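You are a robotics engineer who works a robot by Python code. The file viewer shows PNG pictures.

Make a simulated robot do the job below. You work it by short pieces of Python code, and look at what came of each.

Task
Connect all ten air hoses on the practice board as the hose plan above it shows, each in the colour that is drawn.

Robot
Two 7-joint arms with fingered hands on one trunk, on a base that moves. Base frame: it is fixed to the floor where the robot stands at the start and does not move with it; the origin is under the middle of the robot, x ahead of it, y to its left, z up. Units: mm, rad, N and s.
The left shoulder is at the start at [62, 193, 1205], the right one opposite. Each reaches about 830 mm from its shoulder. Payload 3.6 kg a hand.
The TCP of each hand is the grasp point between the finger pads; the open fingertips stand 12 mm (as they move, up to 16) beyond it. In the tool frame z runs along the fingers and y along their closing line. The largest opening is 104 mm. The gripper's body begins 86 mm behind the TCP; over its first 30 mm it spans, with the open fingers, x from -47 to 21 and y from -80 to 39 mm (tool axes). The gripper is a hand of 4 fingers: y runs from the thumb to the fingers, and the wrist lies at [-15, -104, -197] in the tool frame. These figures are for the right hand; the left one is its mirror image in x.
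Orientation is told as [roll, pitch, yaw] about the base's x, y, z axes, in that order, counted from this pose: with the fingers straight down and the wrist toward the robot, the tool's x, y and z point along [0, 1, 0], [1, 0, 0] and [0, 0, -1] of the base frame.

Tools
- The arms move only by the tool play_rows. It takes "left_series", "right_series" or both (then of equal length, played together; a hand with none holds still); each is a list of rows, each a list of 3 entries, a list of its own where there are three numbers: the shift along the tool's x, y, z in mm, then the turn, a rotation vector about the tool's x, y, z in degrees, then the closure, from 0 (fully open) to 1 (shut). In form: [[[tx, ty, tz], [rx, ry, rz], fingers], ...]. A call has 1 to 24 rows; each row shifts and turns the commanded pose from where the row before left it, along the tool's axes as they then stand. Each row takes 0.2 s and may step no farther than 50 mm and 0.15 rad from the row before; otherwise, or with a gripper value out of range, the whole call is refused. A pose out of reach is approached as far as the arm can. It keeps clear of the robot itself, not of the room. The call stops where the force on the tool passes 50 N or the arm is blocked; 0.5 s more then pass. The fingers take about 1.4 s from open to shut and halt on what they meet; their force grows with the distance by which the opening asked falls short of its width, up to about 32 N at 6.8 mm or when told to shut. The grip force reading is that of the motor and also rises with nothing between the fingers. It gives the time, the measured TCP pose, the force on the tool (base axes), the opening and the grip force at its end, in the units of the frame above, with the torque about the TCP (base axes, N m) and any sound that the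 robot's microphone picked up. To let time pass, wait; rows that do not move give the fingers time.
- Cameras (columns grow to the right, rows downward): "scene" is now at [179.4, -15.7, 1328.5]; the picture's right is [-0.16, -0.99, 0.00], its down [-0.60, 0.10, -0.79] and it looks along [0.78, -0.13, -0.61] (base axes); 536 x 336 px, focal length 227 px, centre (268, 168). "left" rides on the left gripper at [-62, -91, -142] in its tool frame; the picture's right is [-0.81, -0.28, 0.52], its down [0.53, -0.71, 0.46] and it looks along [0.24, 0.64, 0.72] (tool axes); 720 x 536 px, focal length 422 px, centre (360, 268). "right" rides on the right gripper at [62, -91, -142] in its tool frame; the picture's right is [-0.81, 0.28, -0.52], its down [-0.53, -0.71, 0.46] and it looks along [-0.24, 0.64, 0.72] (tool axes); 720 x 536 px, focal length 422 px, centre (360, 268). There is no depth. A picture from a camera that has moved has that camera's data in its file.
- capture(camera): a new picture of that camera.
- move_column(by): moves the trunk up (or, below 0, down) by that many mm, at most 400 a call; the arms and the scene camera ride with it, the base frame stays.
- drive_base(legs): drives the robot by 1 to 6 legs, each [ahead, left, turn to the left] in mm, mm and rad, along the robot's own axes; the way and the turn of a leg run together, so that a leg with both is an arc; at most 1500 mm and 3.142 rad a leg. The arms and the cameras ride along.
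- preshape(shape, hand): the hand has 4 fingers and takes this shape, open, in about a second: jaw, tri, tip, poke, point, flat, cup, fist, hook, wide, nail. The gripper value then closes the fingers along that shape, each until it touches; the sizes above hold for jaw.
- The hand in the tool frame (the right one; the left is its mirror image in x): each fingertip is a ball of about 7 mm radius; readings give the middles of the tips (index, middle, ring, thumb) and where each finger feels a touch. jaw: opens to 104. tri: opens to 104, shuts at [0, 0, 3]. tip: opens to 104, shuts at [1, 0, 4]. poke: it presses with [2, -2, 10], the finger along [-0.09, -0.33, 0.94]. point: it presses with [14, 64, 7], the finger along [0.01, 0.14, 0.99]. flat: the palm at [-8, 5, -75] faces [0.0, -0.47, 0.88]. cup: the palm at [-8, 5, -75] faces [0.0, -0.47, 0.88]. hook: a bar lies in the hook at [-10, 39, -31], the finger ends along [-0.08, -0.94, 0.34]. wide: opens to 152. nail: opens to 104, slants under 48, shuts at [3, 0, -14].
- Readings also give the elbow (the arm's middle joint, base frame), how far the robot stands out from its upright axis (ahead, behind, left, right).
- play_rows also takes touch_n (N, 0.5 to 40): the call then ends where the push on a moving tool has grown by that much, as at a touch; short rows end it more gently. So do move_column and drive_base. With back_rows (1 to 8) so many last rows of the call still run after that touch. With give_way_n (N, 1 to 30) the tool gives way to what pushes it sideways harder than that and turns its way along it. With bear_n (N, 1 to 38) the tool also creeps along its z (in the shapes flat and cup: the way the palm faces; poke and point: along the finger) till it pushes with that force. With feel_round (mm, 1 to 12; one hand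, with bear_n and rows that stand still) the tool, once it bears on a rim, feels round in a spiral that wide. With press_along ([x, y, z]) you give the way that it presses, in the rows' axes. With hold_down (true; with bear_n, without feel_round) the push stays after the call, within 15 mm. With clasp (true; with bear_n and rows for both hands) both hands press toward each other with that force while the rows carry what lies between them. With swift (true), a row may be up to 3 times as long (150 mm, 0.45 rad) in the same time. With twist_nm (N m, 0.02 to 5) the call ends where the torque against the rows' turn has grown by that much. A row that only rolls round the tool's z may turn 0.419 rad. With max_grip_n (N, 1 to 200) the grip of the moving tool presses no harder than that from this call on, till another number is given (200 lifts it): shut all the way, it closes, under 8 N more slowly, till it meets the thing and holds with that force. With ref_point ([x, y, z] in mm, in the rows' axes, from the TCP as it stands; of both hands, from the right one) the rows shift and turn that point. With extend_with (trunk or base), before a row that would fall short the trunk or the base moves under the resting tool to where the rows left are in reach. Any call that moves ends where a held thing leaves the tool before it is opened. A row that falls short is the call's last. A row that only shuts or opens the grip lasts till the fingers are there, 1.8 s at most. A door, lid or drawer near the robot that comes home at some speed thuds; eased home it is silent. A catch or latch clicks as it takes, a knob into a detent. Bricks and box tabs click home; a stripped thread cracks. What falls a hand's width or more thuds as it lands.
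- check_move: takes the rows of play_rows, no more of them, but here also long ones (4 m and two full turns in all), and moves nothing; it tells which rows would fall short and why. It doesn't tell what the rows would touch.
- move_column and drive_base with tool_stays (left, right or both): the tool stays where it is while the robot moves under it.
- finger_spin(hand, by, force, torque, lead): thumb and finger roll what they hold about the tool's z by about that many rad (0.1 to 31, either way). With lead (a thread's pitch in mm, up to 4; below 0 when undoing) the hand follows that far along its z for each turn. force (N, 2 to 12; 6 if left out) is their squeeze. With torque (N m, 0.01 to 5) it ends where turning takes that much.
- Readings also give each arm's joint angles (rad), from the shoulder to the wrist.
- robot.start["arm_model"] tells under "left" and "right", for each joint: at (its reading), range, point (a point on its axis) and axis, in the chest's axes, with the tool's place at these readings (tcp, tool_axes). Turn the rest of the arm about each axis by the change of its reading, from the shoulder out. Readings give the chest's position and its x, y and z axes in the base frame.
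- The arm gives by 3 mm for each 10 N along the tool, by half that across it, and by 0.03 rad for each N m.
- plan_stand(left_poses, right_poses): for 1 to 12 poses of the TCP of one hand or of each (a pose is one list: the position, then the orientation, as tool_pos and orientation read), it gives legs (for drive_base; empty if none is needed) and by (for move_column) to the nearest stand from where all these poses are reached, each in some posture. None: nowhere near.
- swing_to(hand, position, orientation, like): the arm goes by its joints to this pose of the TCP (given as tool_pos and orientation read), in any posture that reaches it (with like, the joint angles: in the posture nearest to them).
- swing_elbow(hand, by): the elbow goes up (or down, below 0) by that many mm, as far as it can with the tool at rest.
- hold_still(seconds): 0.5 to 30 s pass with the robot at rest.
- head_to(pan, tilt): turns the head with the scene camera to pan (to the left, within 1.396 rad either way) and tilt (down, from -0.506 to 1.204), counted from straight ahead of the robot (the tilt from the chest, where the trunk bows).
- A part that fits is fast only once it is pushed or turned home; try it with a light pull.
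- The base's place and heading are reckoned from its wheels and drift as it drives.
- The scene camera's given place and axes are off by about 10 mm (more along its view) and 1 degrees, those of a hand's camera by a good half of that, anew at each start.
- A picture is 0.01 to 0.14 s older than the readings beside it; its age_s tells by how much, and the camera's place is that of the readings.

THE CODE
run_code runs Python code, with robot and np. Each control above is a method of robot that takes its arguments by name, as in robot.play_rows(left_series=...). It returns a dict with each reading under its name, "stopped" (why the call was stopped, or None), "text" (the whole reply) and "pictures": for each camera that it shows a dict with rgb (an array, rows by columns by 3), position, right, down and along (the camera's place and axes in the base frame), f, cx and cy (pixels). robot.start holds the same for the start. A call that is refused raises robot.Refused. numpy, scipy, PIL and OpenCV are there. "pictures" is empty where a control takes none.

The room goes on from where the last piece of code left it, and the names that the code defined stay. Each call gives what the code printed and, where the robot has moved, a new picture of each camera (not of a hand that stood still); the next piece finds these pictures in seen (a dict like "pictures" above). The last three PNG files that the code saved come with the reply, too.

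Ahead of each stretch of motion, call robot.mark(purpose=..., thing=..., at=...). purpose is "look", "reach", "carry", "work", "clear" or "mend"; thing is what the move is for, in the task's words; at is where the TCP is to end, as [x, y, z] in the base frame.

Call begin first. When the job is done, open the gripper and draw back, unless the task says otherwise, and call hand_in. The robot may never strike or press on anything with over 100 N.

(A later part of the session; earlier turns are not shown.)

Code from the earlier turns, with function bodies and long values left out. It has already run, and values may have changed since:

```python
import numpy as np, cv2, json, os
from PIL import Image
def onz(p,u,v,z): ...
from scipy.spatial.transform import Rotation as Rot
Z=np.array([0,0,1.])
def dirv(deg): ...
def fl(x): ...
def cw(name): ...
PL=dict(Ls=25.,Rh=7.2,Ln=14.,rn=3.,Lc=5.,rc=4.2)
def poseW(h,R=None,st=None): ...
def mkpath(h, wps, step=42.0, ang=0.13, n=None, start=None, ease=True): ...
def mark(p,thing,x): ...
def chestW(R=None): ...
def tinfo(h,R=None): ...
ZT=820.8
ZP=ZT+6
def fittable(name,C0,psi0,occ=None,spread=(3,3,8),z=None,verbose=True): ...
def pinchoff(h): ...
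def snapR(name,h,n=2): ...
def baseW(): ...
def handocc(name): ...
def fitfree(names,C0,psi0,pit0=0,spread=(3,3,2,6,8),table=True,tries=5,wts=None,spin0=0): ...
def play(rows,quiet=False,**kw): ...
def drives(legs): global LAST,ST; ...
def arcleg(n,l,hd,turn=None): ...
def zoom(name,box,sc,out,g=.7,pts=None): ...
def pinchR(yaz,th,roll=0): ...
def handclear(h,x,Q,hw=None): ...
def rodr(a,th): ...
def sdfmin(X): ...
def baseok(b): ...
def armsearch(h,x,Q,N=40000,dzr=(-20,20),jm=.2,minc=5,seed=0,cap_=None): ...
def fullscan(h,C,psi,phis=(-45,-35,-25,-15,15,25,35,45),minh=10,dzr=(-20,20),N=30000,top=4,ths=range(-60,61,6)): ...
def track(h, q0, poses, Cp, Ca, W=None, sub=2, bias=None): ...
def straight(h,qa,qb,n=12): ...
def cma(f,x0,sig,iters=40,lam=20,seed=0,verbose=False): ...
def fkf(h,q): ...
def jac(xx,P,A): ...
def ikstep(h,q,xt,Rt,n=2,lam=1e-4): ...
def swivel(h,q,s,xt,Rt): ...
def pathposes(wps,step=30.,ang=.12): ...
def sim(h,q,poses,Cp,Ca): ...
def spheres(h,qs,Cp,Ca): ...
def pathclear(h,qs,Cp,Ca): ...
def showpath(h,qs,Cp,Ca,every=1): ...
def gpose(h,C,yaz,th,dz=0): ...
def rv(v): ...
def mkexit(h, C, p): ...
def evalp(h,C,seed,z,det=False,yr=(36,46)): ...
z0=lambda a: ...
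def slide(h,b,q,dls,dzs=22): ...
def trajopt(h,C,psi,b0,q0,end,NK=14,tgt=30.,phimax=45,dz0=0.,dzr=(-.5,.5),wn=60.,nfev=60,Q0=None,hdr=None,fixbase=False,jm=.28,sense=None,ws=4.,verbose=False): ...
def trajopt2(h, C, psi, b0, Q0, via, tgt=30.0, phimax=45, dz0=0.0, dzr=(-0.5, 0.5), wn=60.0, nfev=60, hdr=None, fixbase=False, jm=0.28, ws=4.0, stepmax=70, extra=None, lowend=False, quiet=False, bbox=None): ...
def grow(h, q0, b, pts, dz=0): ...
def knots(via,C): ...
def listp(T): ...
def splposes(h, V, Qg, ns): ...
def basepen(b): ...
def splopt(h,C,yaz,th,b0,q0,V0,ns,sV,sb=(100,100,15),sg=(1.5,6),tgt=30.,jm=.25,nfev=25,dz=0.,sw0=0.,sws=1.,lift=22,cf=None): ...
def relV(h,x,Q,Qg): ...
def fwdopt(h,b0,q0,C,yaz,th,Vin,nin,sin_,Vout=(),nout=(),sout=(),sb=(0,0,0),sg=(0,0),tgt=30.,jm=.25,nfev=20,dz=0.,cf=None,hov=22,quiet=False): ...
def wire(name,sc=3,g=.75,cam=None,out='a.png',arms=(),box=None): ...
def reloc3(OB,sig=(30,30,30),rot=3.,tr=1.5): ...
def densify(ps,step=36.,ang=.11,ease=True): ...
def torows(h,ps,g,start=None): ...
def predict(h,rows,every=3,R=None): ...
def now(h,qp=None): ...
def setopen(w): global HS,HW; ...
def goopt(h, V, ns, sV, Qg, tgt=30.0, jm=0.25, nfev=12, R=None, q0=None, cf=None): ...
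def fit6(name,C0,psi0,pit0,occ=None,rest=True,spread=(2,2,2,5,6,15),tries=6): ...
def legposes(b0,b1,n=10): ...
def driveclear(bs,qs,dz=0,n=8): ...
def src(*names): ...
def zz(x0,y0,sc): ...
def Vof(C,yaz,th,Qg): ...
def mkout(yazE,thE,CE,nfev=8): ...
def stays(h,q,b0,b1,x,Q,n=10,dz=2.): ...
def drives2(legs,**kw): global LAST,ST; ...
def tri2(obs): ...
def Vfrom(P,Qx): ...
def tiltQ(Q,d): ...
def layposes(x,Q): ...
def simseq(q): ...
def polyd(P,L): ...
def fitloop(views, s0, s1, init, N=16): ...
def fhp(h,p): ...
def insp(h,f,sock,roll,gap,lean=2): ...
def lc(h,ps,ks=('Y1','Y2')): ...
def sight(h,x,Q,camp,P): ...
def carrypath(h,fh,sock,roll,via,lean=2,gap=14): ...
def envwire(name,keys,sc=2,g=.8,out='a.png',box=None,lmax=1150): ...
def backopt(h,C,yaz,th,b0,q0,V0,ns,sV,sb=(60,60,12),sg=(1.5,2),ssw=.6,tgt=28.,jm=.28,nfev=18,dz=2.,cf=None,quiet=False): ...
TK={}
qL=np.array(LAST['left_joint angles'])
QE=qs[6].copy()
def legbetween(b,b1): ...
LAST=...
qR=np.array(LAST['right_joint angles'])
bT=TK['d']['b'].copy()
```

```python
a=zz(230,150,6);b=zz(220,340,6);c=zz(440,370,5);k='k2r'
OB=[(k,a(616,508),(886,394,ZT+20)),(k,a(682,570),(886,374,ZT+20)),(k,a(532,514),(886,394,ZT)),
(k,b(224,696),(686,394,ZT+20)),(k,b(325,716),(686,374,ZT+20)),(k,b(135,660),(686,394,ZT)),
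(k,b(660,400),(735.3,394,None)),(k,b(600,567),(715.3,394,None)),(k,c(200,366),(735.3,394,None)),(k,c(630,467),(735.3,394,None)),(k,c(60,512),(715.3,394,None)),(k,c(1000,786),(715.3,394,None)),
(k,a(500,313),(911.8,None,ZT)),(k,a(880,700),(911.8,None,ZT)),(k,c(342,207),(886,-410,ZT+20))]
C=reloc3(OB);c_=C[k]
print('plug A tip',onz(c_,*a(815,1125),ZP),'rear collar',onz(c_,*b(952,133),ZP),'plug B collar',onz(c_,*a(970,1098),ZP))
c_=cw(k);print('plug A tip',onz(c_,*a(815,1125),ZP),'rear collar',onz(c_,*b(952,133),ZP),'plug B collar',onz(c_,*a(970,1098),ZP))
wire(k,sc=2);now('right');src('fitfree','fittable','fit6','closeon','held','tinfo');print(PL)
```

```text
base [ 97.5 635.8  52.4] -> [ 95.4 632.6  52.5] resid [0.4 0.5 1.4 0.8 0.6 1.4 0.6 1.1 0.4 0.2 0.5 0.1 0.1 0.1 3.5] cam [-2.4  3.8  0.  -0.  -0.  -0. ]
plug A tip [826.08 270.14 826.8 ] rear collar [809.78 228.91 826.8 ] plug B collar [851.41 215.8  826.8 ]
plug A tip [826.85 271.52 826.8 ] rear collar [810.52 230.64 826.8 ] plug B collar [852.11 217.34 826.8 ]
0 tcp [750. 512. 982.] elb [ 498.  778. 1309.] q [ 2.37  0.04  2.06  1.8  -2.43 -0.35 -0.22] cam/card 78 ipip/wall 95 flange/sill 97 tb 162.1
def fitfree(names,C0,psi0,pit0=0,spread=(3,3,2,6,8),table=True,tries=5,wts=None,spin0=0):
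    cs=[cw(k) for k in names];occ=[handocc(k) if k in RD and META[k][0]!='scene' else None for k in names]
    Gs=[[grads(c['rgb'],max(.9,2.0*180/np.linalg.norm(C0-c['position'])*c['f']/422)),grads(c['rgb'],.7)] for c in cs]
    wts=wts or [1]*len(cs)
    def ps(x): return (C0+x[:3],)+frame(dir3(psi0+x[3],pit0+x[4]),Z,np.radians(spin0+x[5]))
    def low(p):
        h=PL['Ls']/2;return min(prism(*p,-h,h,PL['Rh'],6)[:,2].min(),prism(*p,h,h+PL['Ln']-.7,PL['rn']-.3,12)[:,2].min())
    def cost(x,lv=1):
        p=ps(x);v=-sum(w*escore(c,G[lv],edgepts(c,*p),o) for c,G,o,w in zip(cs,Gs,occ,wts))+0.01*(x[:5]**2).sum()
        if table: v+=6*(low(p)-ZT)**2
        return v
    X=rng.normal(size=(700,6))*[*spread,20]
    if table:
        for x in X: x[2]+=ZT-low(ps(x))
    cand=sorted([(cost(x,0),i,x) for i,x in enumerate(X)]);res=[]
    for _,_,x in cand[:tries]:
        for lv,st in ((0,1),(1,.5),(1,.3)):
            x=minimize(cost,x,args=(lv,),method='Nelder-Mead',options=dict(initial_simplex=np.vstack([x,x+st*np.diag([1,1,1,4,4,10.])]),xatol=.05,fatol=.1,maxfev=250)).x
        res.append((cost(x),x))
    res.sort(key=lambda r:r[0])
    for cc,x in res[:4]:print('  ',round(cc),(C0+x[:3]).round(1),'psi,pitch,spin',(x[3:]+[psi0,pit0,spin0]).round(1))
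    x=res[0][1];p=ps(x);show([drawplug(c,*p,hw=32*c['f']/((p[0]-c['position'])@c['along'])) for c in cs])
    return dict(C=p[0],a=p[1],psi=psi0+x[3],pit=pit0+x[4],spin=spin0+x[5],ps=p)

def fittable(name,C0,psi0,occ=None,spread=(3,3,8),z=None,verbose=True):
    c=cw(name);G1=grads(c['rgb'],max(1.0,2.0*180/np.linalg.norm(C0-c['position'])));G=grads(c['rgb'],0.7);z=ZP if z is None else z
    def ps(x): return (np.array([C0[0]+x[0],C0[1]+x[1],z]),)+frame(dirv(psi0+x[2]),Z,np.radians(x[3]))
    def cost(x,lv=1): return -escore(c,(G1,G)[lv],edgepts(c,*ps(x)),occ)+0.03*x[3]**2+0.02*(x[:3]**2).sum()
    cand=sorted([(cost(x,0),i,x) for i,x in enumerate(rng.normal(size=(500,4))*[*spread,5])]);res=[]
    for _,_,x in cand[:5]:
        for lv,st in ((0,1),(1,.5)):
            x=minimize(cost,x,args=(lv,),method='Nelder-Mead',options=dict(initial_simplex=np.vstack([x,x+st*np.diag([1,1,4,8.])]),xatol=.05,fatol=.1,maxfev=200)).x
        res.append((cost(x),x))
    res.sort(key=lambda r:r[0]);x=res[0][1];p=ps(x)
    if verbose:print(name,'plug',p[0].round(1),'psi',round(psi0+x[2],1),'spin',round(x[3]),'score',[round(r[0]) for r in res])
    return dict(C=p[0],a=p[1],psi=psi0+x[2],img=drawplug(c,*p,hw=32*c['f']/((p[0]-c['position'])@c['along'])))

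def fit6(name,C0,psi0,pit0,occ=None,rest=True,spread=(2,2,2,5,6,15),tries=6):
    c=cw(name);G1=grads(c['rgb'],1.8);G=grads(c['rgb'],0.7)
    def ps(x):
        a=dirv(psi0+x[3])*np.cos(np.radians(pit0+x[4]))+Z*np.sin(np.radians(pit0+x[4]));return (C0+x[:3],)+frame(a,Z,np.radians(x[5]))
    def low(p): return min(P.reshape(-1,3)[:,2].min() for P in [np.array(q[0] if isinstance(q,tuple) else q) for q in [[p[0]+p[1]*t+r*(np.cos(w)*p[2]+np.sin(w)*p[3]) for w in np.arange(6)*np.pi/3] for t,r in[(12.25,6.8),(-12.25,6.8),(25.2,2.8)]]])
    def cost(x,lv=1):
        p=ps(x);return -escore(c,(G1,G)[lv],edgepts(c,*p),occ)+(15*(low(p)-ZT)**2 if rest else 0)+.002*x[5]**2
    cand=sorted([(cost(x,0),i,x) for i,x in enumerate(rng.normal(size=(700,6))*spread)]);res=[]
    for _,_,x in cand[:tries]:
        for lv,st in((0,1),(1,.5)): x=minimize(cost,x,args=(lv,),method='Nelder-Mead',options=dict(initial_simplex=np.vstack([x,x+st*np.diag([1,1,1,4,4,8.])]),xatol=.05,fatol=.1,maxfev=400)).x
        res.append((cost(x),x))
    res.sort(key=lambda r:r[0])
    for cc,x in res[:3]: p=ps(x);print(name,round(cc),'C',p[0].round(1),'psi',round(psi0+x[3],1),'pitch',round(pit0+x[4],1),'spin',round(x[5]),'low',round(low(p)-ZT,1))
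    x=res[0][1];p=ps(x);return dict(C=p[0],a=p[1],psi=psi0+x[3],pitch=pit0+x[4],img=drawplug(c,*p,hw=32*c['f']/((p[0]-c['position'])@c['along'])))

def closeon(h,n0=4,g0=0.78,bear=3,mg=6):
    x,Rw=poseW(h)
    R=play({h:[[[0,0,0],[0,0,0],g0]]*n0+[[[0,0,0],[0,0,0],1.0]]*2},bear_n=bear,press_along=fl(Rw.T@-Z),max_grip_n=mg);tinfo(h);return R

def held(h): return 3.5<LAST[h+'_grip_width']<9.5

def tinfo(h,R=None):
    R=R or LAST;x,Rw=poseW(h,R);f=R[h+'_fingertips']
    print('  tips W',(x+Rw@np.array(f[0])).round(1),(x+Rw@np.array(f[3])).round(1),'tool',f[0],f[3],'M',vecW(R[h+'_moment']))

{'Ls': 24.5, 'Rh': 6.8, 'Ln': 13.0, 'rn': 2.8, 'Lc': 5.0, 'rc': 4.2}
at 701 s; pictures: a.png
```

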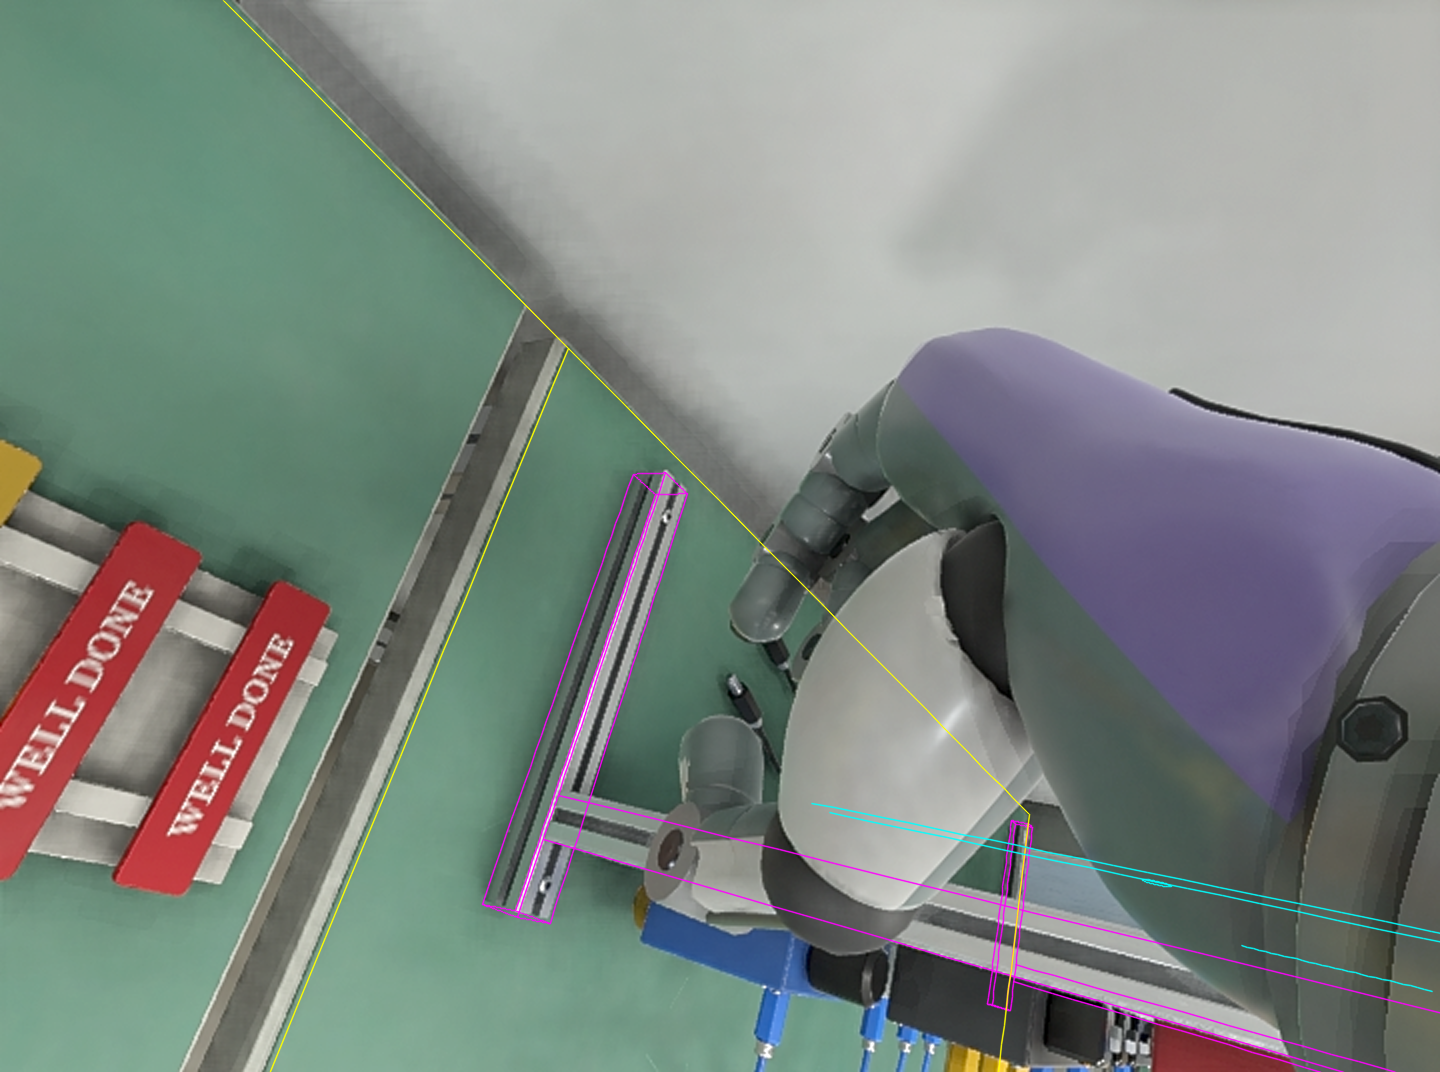

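```python
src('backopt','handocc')
ftK=fittable('k2r',np.array([816.5,245.5,ZP]),68,occ=handocc('k2r'),spread=(2,3,6));Image.fromarray(ftK['img']).save('a.png')
Cp,Ca=chestW();qR=np.array(LAST['right_joint angles']);setopen(28)
for yaz,th in[(-31,53),(-27,53),(-23,53),(-27,48),(-27,58)]:
    Qg=pinchR(yaz,th);C=ftK['C']
    V=np.array([[798,470,925,21,-1,8],[811,385,885,14,-1,3],[814,315,865,6,-1,0],[C[0],C[1]+12,848,0,0,0],[C[0],C[1],829,0,0,0]],float)
    sV=np.array([[15,15,15,5,5,5],[8,8,8,4,4,4],[5,5,5,3,3,3],[0]*6,[0]*6],float)
    print(yaz,th,end=' ');Tk=goopt('right',V,[3,3,3,3,2],sV,Qg,nfev=6);showpath('right',Tk['qs'][-1:],Cp,Ca)
```

```text
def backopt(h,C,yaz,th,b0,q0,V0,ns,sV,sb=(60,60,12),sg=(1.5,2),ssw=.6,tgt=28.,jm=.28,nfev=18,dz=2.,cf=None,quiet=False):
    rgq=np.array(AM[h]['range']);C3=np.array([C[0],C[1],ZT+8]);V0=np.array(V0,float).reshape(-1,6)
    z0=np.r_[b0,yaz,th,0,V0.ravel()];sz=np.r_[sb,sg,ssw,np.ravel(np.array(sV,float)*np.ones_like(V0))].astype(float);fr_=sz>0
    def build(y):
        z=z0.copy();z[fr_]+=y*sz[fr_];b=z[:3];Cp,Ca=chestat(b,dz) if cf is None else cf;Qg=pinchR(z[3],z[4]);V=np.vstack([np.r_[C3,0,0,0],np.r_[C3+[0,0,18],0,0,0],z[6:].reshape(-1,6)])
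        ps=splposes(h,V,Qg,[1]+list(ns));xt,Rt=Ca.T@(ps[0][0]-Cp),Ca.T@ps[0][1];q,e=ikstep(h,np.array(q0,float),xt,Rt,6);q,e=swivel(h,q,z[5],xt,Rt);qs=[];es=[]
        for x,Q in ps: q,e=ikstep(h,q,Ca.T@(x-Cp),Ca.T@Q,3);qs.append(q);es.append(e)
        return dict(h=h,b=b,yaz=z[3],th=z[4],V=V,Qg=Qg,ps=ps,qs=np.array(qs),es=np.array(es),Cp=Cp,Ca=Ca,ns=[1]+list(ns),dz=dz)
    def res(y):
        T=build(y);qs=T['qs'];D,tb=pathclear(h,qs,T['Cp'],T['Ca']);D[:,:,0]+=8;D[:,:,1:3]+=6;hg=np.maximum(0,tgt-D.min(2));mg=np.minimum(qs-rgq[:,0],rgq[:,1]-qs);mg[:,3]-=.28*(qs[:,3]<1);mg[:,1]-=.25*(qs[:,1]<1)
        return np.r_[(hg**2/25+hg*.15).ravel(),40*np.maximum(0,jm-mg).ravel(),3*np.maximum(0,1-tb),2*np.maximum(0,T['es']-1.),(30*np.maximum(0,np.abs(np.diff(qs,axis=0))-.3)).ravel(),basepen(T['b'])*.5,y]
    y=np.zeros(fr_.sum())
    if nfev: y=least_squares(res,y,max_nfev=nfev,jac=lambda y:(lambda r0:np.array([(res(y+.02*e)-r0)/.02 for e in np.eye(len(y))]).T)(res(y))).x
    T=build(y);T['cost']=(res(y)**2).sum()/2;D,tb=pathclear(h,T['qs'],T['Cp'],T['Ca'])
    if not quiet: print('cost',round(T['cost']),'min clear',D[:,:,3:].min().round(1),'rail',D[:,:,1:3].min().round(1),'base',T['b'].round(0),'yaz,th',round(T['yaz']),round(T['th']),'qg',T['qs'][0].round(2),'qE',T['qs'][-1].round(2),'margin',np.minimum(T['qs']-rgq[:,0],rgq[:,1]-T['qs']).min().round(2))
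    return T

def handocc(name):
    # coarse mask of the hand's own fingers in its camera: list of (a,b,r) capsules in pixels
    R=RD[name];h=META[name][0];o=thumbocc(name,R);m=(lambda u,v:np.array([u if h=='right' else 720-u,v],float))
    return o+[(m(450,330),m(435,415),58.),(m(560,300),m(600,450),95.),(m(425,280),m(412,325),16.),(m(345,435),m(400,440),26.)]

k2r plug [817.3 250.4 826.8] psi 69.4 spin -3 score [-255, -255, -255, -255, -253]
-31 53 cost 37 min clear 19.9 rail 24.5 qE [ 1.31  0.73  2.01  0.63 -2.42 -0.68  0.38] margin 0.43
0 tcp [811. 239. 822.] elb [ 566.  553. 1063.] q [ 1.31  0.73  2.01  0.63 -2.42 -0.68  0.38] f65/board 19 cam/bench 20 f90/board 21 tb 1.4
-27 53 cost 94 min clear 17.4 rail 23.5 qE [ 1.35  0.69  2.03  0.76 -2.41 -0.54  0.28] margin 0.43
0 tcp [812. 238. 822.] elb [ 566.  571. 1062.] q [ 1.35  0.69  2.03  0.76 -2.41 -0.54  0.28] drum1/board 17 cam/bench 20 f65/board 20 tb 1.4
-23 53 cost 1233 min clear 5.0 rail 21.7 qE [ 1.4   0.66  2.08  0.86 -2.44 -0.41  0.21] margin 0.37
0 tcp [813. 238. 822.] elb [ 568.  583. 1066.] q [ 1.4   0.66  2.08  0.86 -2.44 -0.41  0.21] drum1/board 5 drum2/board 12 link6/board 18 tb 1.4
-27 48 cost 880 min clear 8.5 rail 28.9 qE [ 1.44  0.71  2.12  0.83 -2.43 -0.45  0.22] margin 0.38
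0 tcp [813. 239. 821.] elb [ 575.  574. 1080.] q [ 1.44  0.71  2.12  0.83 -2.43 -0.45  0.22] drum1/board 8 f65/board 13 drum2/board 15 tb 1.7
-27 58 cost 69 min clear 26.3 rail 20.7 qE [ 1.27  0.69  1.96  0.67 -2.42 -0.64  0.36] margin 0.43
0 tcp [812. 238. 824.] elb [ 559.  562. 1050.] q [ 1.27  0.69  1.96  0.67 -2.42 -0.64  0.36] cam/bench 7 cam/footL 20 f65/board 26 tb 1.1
at 701 s; pictures: a.png
```

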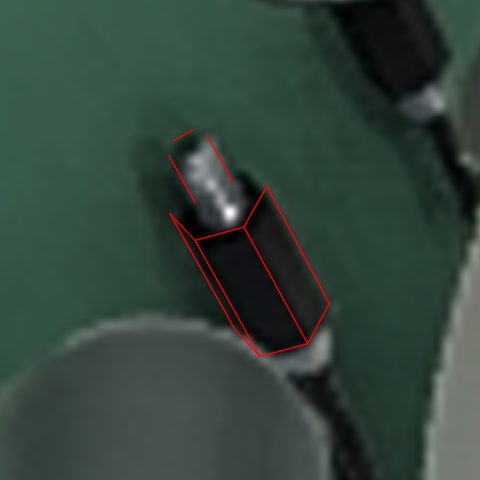

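```python
Qg=pinchR(-29,54);C=ftK['C']
V=np.array([[798,470,925,21,-1,8],[811,385,885,14,-1,3],[814,315,865,6,-1,0],[C[0],C[1]+12,848,0,0,0],[C[0],C[1],829,0,0,0]],float)
Tk=goopt('right',V,[3,3,3,3,2],sV,Qg,nfev=8);showpath('right',Tk['qs'],Cp,Ca);print(Tk['V'].round(0))
ps=densify([poseW('right')]+Tk['ps'][1:9],step=26,ang=.08);rows=torows('right',ps,.725);print(len(rows))
qp=predict('right',rows)
chkr=robot.check_move(right_series=rows);print(chkr['text'][:400])
```

```text
cost 21 min clear 21.6 rail 23.3 qE [ 1.31  0.71  2.    0.68 -2.41 -0.63  0.34] margin 0.43
0 tcp [750. 512. 982.] elb [ 498.  778. 1309.] q [ 2.37  0.04  2.06  1.8  -2.43 -0.35 -0.22] cam/card 78 ipip/wall 94 flange/sill 97 tb 162.1
1 tcp [763. 496. 961.] elb [ 517.  765. 1292.] q [ 2.32  0.12  2.07  1.73 -2.42 -0.34 -0.22] ipip/wall 82 back1/wall 84 ikn/wall 85 tb 141.4
2 tcp [774. 478. 942.] elb [ 534.  751. 1274.] q [ 2.26  0.19  2.08  1.66 -2.41 -0.33 -0.21] ipip/wall 70 back1/wall 72 ikn/wall 73 tb 122.1
3 tcp [784. 457. 924.] elb [ 549.  736. 1255.] q [ 2.2   0.26  2.09  1.58 -2.41 -0.33 -0.2 ] ipip/wall 60 back1/wall 61 ikn/wall 63 tb 104.3
4 tcp [794. 434. 908.] elb [ 560.  723. 1228.] q [ 2.12  0.31  2.08  1.49 -2.4  -0.35 -0.16] ipip/wall 50 back1/wall 51 ikn/wall 52 tb 87.8
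5 tcp [803. 407. 892.] elb [ 567.  712. 1195.] q [ 2.    0.36  2.06  1.4  -2.39 -0.37 -0.09] ipip/wall 41 back1/wall 42 tip_j/board 43 tb 72.9
6 tcp [807. 381. 880.] elb [ 570.  698. 1166.] q [ 1.89  0.4   2.04  1.31 -2.39 -0.4  -0.03] tip_j/board 30 back1/wall 36 ipip/wall 37 tb 61.0
7 tcp [808. 354. 871.] elb [ 573.  682. 1144.] q [ 1.81  0.44  2.03  1.24 -2.39 -0.43  0.02] tip_j/board 27 tmid/board 32 ttip/footL 32 tb 52.0
8 tcp [809. 328. 864.] elb [ 575.  663. 1124.] q [ 1.72  0.49  2.01  1.16 -2.39 -0.46  0.07] tip_j/footL 28 tip_j/board 29 back1/wall 32 tb 44.6
9 tcp [809. 305. 858.] elb [ 575.  644. 1107.] q [ 1.64  0.53  2.    1.08 -2.39 -0.49  0.12] tip_j/board 30 back1/wall 31 tip_j/footL 34 tb 38.0
10 tcp [810. 283. 852.] elb [ 574.  625. 1091.] q [ 1.55  0.57  1.99  0.99 -2.4  -0.52  0.17] back1/wall 29 tip_j/board 31 ipip/wall 33 tb 32.3
11 tcp [811. 264. 848.] elb [ 571.  603. 1078.] q [ 1.47  0.62  1.98  0.89 -2.41 -0.57  0.23] back1/wall 27 ikn/wall 31 ipip/wall 32 tb 26.8
12 tcp [812. 250. 842.] elb [ 569.  586. 1070.] q [ 1.41  0.66  1.98  0.81 -2.41 -0.6   0.27] back1/wall 26 drum1/board 29 ikn/wall 31 tb 20.4
13 tcp [812. 243. 833.] elb [ 567.  573. 1065.] q [ 1.36  0.68  1.99  0.75 -2.41 -0.61  0.3 ] drum1/board 26 back1/wall 26 f65/board 27 tb 11.8
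14 tcp [812. 238. 823.] elb [ 564.  561. 1059.] q [ 1.31  0.71  2.    0.68 -2.41 -0.63  0.34] cam/bench 17 f65/board 21 cam/footL 23 tb 1.4
[[753. 522. 992.  22.  -1.  11.]
 [788. 467. 935.  21.  -1.   8.]
 [811. 391. 889.  13.  -2.   4.]
 [814. 316. 865.   6.  -2.   1.]
 [817. 262. 848.   0.   0.   0.]
 [817. 250. 829.   0.   0.   0.]]
10
0 tcp [756. 505. 972.] elb [ 508.  773. 1302.] q [ 2.35  0.07  2.07  1.77 -2.42 -0.34 -0.22] cam/card 83 ipip/wall 88 back1/wall 91 tb 152.6
3 tcp [786. 454. 922.] elb [ 551.  736. 1251.] q [ 2.19  0.26  2.09  1.57 -2.41 -0.33 -0.19] ipip/wall 58 back1/wall 60 ikn/wall 61 tb 101.9
6 tcp [806. 390. 884.] elb [ 570.  704. 1175.] q [ 1.93  0.38  2.05  1.35 -2.39 -0.39 -0.05] tip_j/board 34 back1/wall 38 ipip/wall 38 tb 64.6
9 tcp [809. 328. 864.] elb [ 576.  664. 1124.] q [ 1.72  0.48  2.01  1.17 -2.39 -0.45  0.07] tip_j/footL 28 tip_j/board 29 back1/wall 32 tb 44.6
  least clearance 27.7 rail 28.1 bench 85.2 joint margin 0.44 err 1.3
every row is in reach
right fingertips at the last pose, as now bent (base frame): [[1210.0, 120.0, 871.0], [1212.0, 147.0, 903.0], [1206.0, 147.0, 920.0], [1191.0, 153.0, 874.0]]
at 701 s; pictures: scene
```

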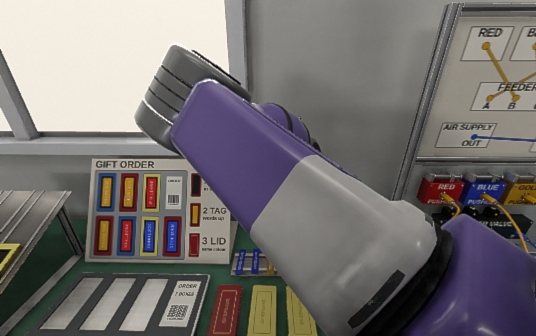

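```python
mark('reach','black hose behind the board',Tk['ps'][-1][0])
R=play({'right':rows});now('right',qp[-1]);snapR('k3r','right');wire('k3r',sc=2);print(LAST['right_grip_width'])
```

```text
right t 704.0 tcp [809.6 328.8 864.2] yaw/pitch [ 69.9 -74.1] F [0.  0.1 0.4] w 27.4 gf 0.0 stop None
    right joints allow a turn about the tool's z of: [0.873, -1.396]
    stops so far: 1, the hardest at 57 N
0 tcp [809. 328. 864.] elb [ 575.  665. 1120.] q [ 1.71  0.48  2.    1.17 -2.35 -0.46  0.04] tip_j/footL 27 tip_j/board 29 back1/wall 32 tb 44.0
  joints - predicted [-0.01 -0.01 -0.02  0.    0.04 -0.01 -0.03] elbow off 2.2
27.4
at 704 s; pictures: scene, right, a.png
```

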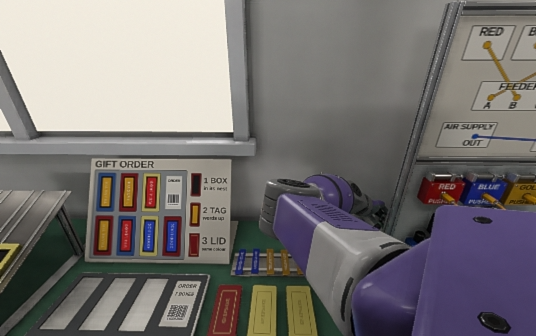

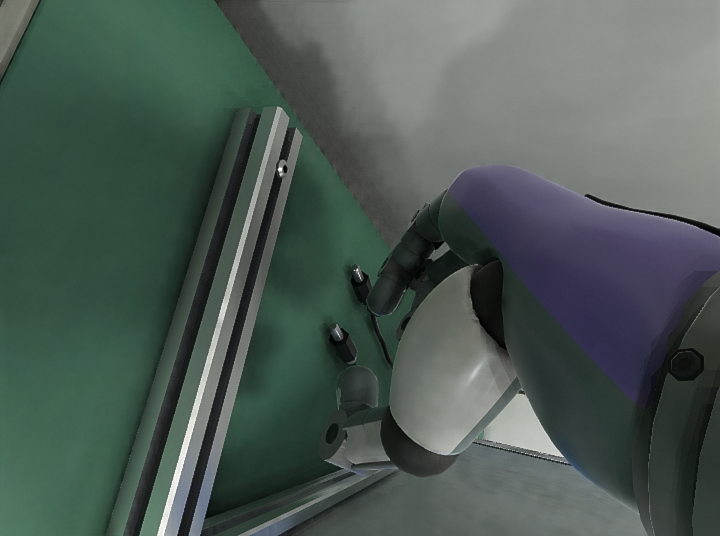

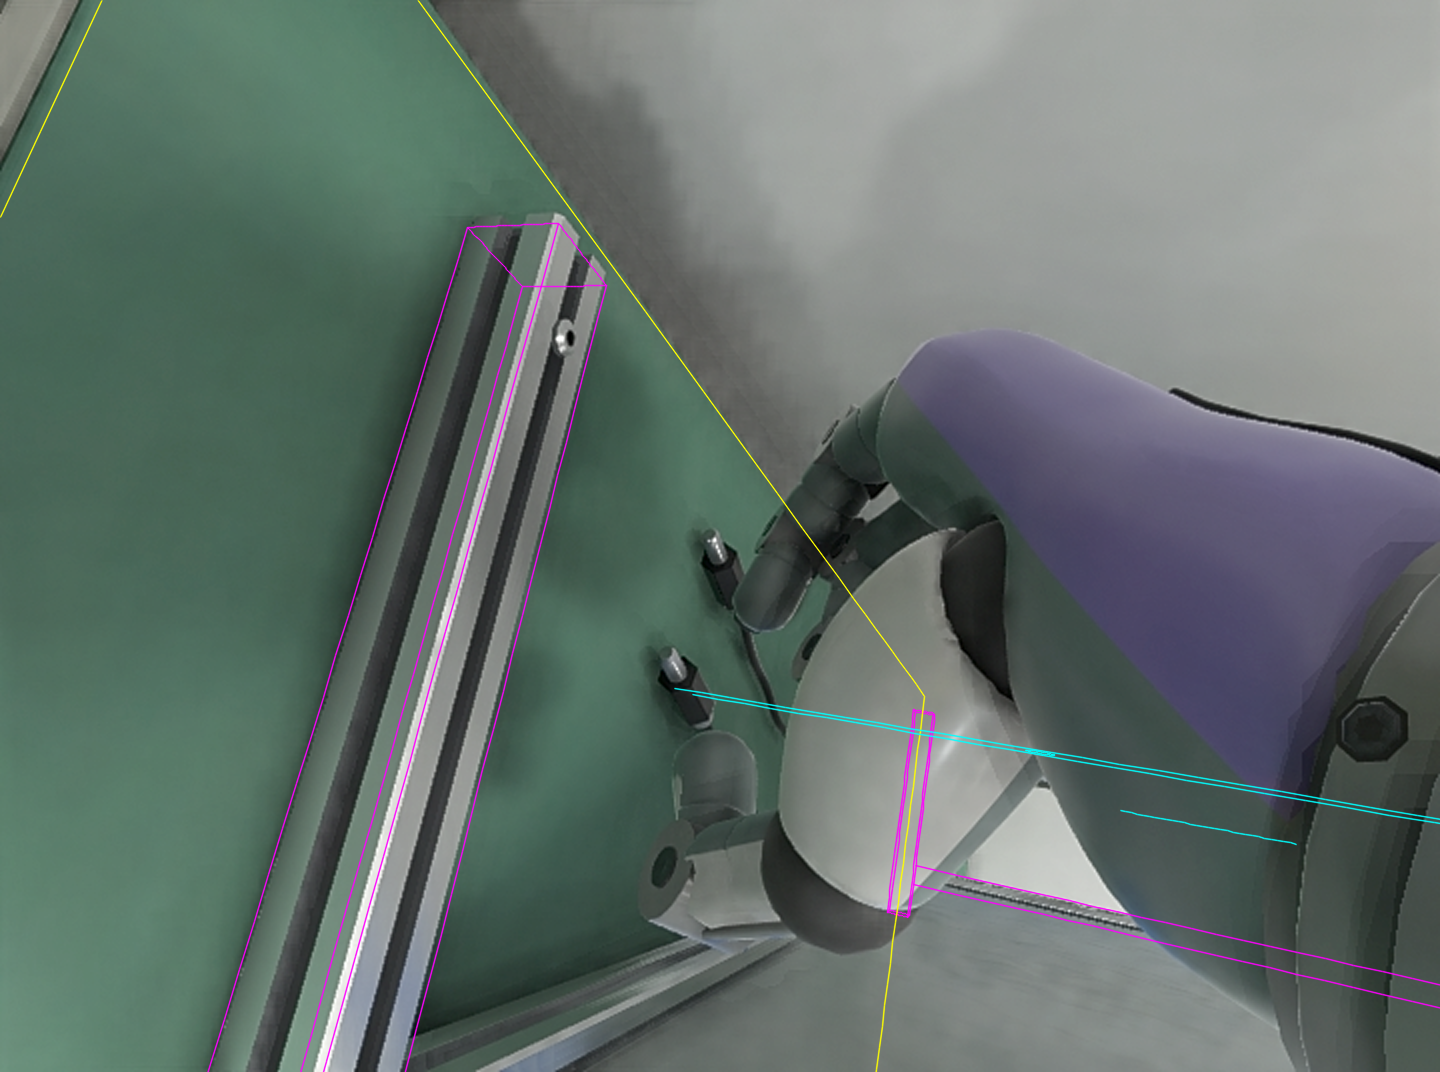

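```python
fK=fitfree(['k2r','k3r'],ftK['C'],69,0,spread=(2,3,1,4,2));C=fK['C']
V=np.array([[815,300,860,4,-1,0],[C[0],C[1]+12,848,0,0,0]],float)
Tk2=goopt('right',V,[2,3],0,Qg,nfev=0)
ps=densify(Tk2['ps'],step=20,ang=.06);rows=torows('right',ps,.725);qp=predict('right',rows)
```

```text
-565 [817.3 248.8 826.4] psi,pitch,spin [71.9  2.8  0.2]
   -558 [817.3 249.8 826.8] psi,pitch,spin [71.9  3.   0.5]
   -554 [817.2 250.3 826.9] psi,pitch,spin [72.   3.   0.9]
   -550 [817.3 250.8 827.1] psi,pitch,spin [70.4  1.7  0.9]
cost 1 min clear 26.5 rail 27.6 qE [ 1.4   0.65  1.97  0.83 -2.38 -0.59  0.24] margin 0.49
0 tcp [809. 320. 861.] elb [ 576.  659. 1114.] q [ 1.68  0.49  2.    1.14 -2.35 -0.48  0.06] tip_j/footL 28 tip_j/board 29 back1/wall 32 tb 41.7
3 tcp [810. 273. 848.] elb [ 574.  615. 1081.] q [ 1.5   0.59  1.98  0.95 -2.37 -0.55  0.18] back1/wall 28 tip_j/board 32 ikn/wall 33 tb 27.8
5 tcp [812. 249. 842.] elb [ 571.  588. 1068.] q [ 1.4   0.65  1.97  0.83 -2.38 -0.59  0.24] back1/wall 26 drum1/board 28 ikn/wall 31 tb 20.3
  least clearance 26.5 rail 28.3 bench 36.8 joint margin 0.49 err 0.6
at 704 s; pictures: a.png
```

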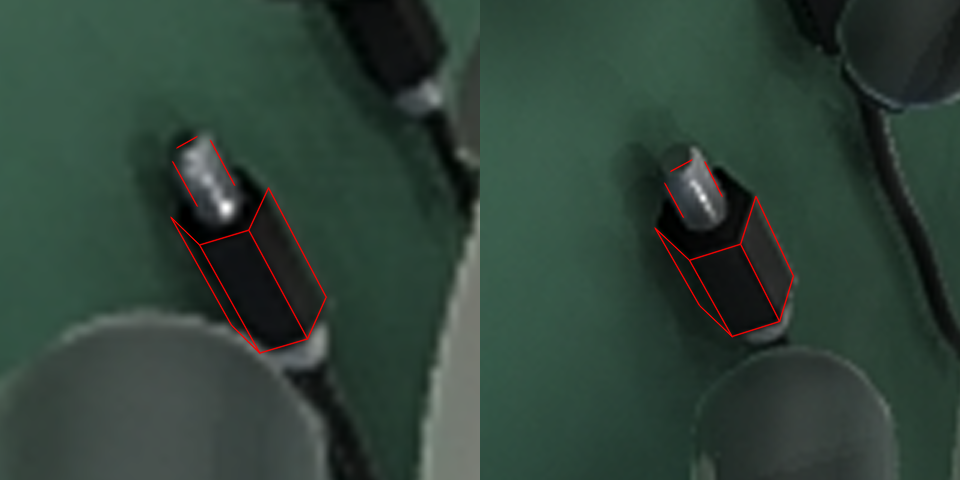

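```python
R=play({'right':rows});now('right',qp[-1]);snapR('k4r','right');tinfo('right')
fK=fitfree(['k3r','k4r'],C,71,1,spread=(1.5,2,1,3,2));wire('k4r',sc=2,out='b.png')
```

```text
right t 705.6 tcp [810.5 247.5 842.3] yaw/pitch [ 61.9 -82.1] F [ 1.2  0.2 -0.2] w 27.4 gf 0.1 stop None
    right joints allow a turn about the tool's z of: [0.349, -1.047]
    stops so far: 1, the hardest at 57 N
0 tcp [810. 248. 842.] elb [ 570.  586. 1070.] q [ 1.4   0.66  1.98  0.82 -2.4  -0.6   0.26] back1/wall 28 drum1/board 28 tip_j/board 32 tb 21.1
  joints - predicted [-0.    0.01  0.01 -0.01 -0.02 -0.01  0.02] elbow off 2.0
  tips W [834.1 248.1 848. ] [798.1 270.4 849.8] tool [2.4, 20.3, -13.2] [2.1, -22.0, -15.6] M [-0.02  0.03  0.01]
   -714 [817.2 249.1 826.5] psi,pitch,spin [71.3  1.7  1. ]
   -714 [817.2 249.1 826.5] psi,pitch,spin [71.2  1.7  1. ]
   -706 [817.2 251.  827.1] psi,pitch,spin [71.5  2.   0.7]
   -702 [817.2 251.5 827.2] psi,pitch,spin [71.7  2.2  0.9]
at 706 s; pictures: scene, right, a.png, b.png
```

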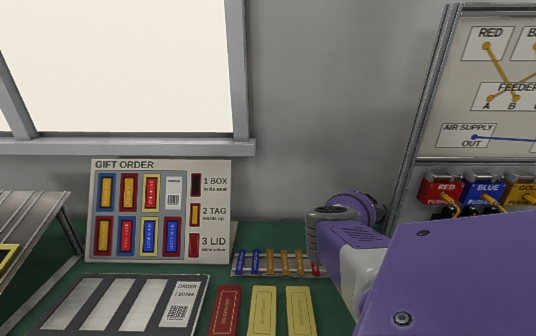

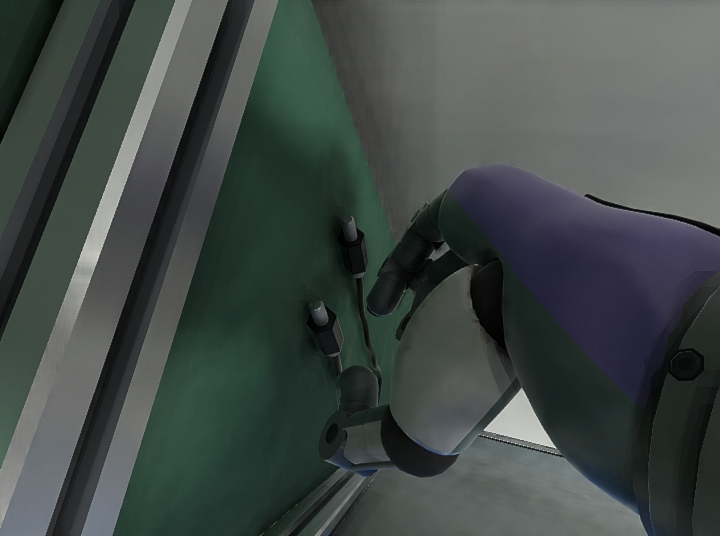

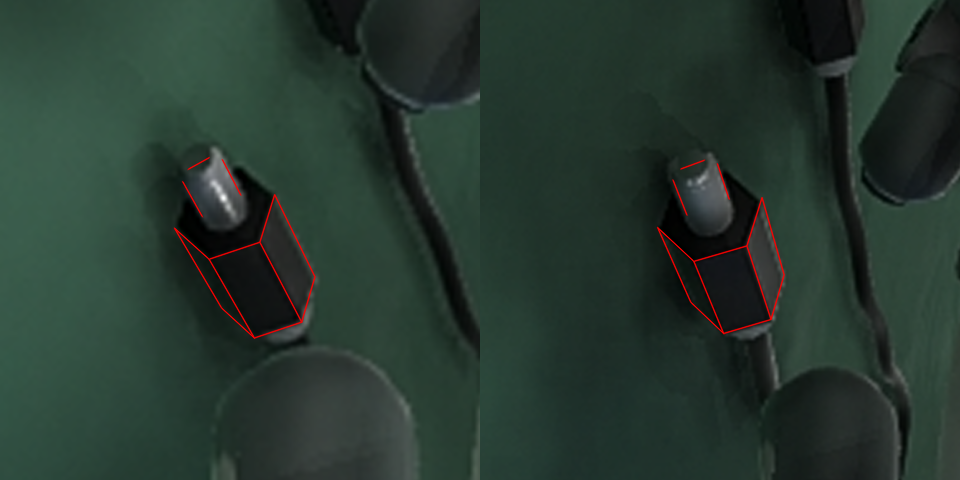

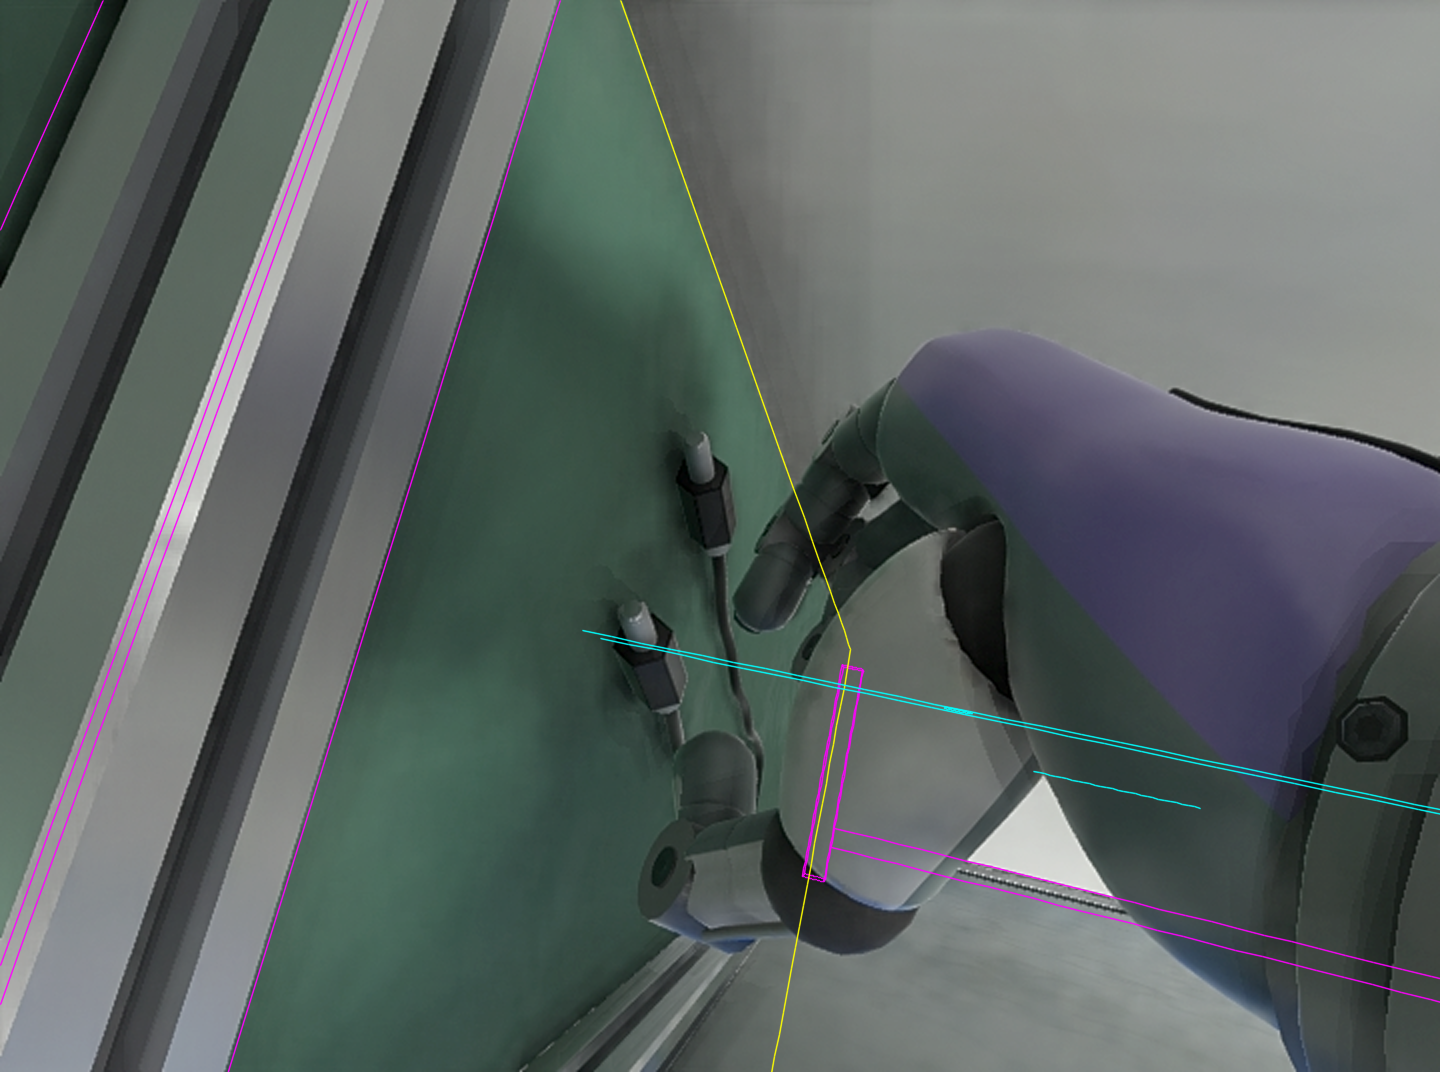

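```python
C=np.array([817.2,249.5,ZP]);aK=dirv(71.4)
Qg=pinchR(-28,53.5);ax=np.cross(Qg[:,1],Z);ax/=np.linalg.norm(ax)
Qk=Rot.from_rotvec(ax*np.radians(1.5)).as_matrix()@Qg;print('y axis',Qk[:,1].round(3))
pp=np.array([C[0],C[1],ZT+9.0])+aK*0.5
xg=pp-Qk@pinchoff('right');x,Q=poseW('right')
# the commanded pose differs a little from the measured one
rows=mkpath('right',[(xg+[0,0,7],Qk,.725),(xg,Qk,.725)],n=4,ease=False);qp=predict('right',rows,1)
f=np.array(LAST['right_fingertips']);print(xg+Qk@f[0],xg+Qk@f[3],ZT+7)
```

```text
y axis [ 0.88 -0.47  0.03]
0 tcp [811. 242. 838.] elb [ 570.  581. 1067.] q [ 1.38  0.66  1.99  0.8  -2.39 -0.58  0.27] drum1/board 24 back1/wall 27 f65/board 29 tb 16.9
1 tcp [812. 239. 834.] elb [ 568.  577. 1063.] q [ 1.36  0.67  1.99  0.79 -2.39 -0.57  0.29] drum1/board 21 f65/board 25 back1/wall 27 tb 12.0
2 tcp [812. 238. 829.] elb [ 566.  575. 1060.] q [ 1.34  0.67  1.99  0.79 -2.38 -0.56  0.3 ] drum1/board 19 cam/bench 22 f65/board 24 tb 6.7
3 tcp [812. 238. 823.] elb [ 564.  571. 1056.] q [ 1.31  0.67  2.    0.76 -2.38 -0.57  0.33] cam/bench 17 drum1/board 19 cam/footL 22 tb 1.0
  least clearance 19.2 rail 22.5 bench 17.0 joint margin 0.47 err 0.2
[835.66 239.01 829.8 ] [799.11 260.43 830.37] 827.8
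at 706 s; pictures: none, as the robot has not moved
```

```python
mark('reach','black hose plug behind the board',xg)
R=play({'right':rows});x,Q=poseW('right')
R=play({'right':[[[0,0,0],[0,0,0],.725]]*5+[[[0,0,0],[0,0,0],1.0]]*4},bear_n=4.5,press_along=fl(Q.T@-Z),max_grip_n=7.5);tinfo('right');now('right')
snapR('k5r','right');zoom('k5r',(280,260,460,440),6,'a.png',g=.6)
```

```text
right t 706.7 tcp [810.9 240.5 824. ] yaw/pitch [ 49.3 -80.9] F [-2.   2.4  5.2] w 27.4 gf 0.0 stop None
    right_touch: [[6.6, 41.0, -17.2], -, -, -]
    right joints allow a turn about the tool's z of: [0.349, -1.047]
    stops so far: 1, the hardest at 57 N
right t 710.4 tcp [812.  239.9 822.9] yaw/pitch [ 51.4 -81.1] F [0.7 1.  4.8] w 6.6 gf 7.8 stop None
    right_touch: [[2.8, 5.0, -7.7], -, -, [4.4, -7.5, -9.1]]
    right joints allow a turn about the tool's z of: [0.349, -0.873]
    stops so far: 1, the hardest at 57 N
  tips W [825.  246.7 828.7] [806.6 257.6 830.6] tool [2.8, 8.5, -13.0] [1.4, -12.8, -15.4] M [ 0.04 -0.04  0.01]
0 tcp [813. 239. 823.] elb [ 563.  572. 1056.] q [ 1.31  0.67  1.99  0.76 -2.37 -0.57  0.32] cam/bench 17 drum1/board 18 f65/board 23 tb 0.9
at 710 s; pictures: scene, right, a.png
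```

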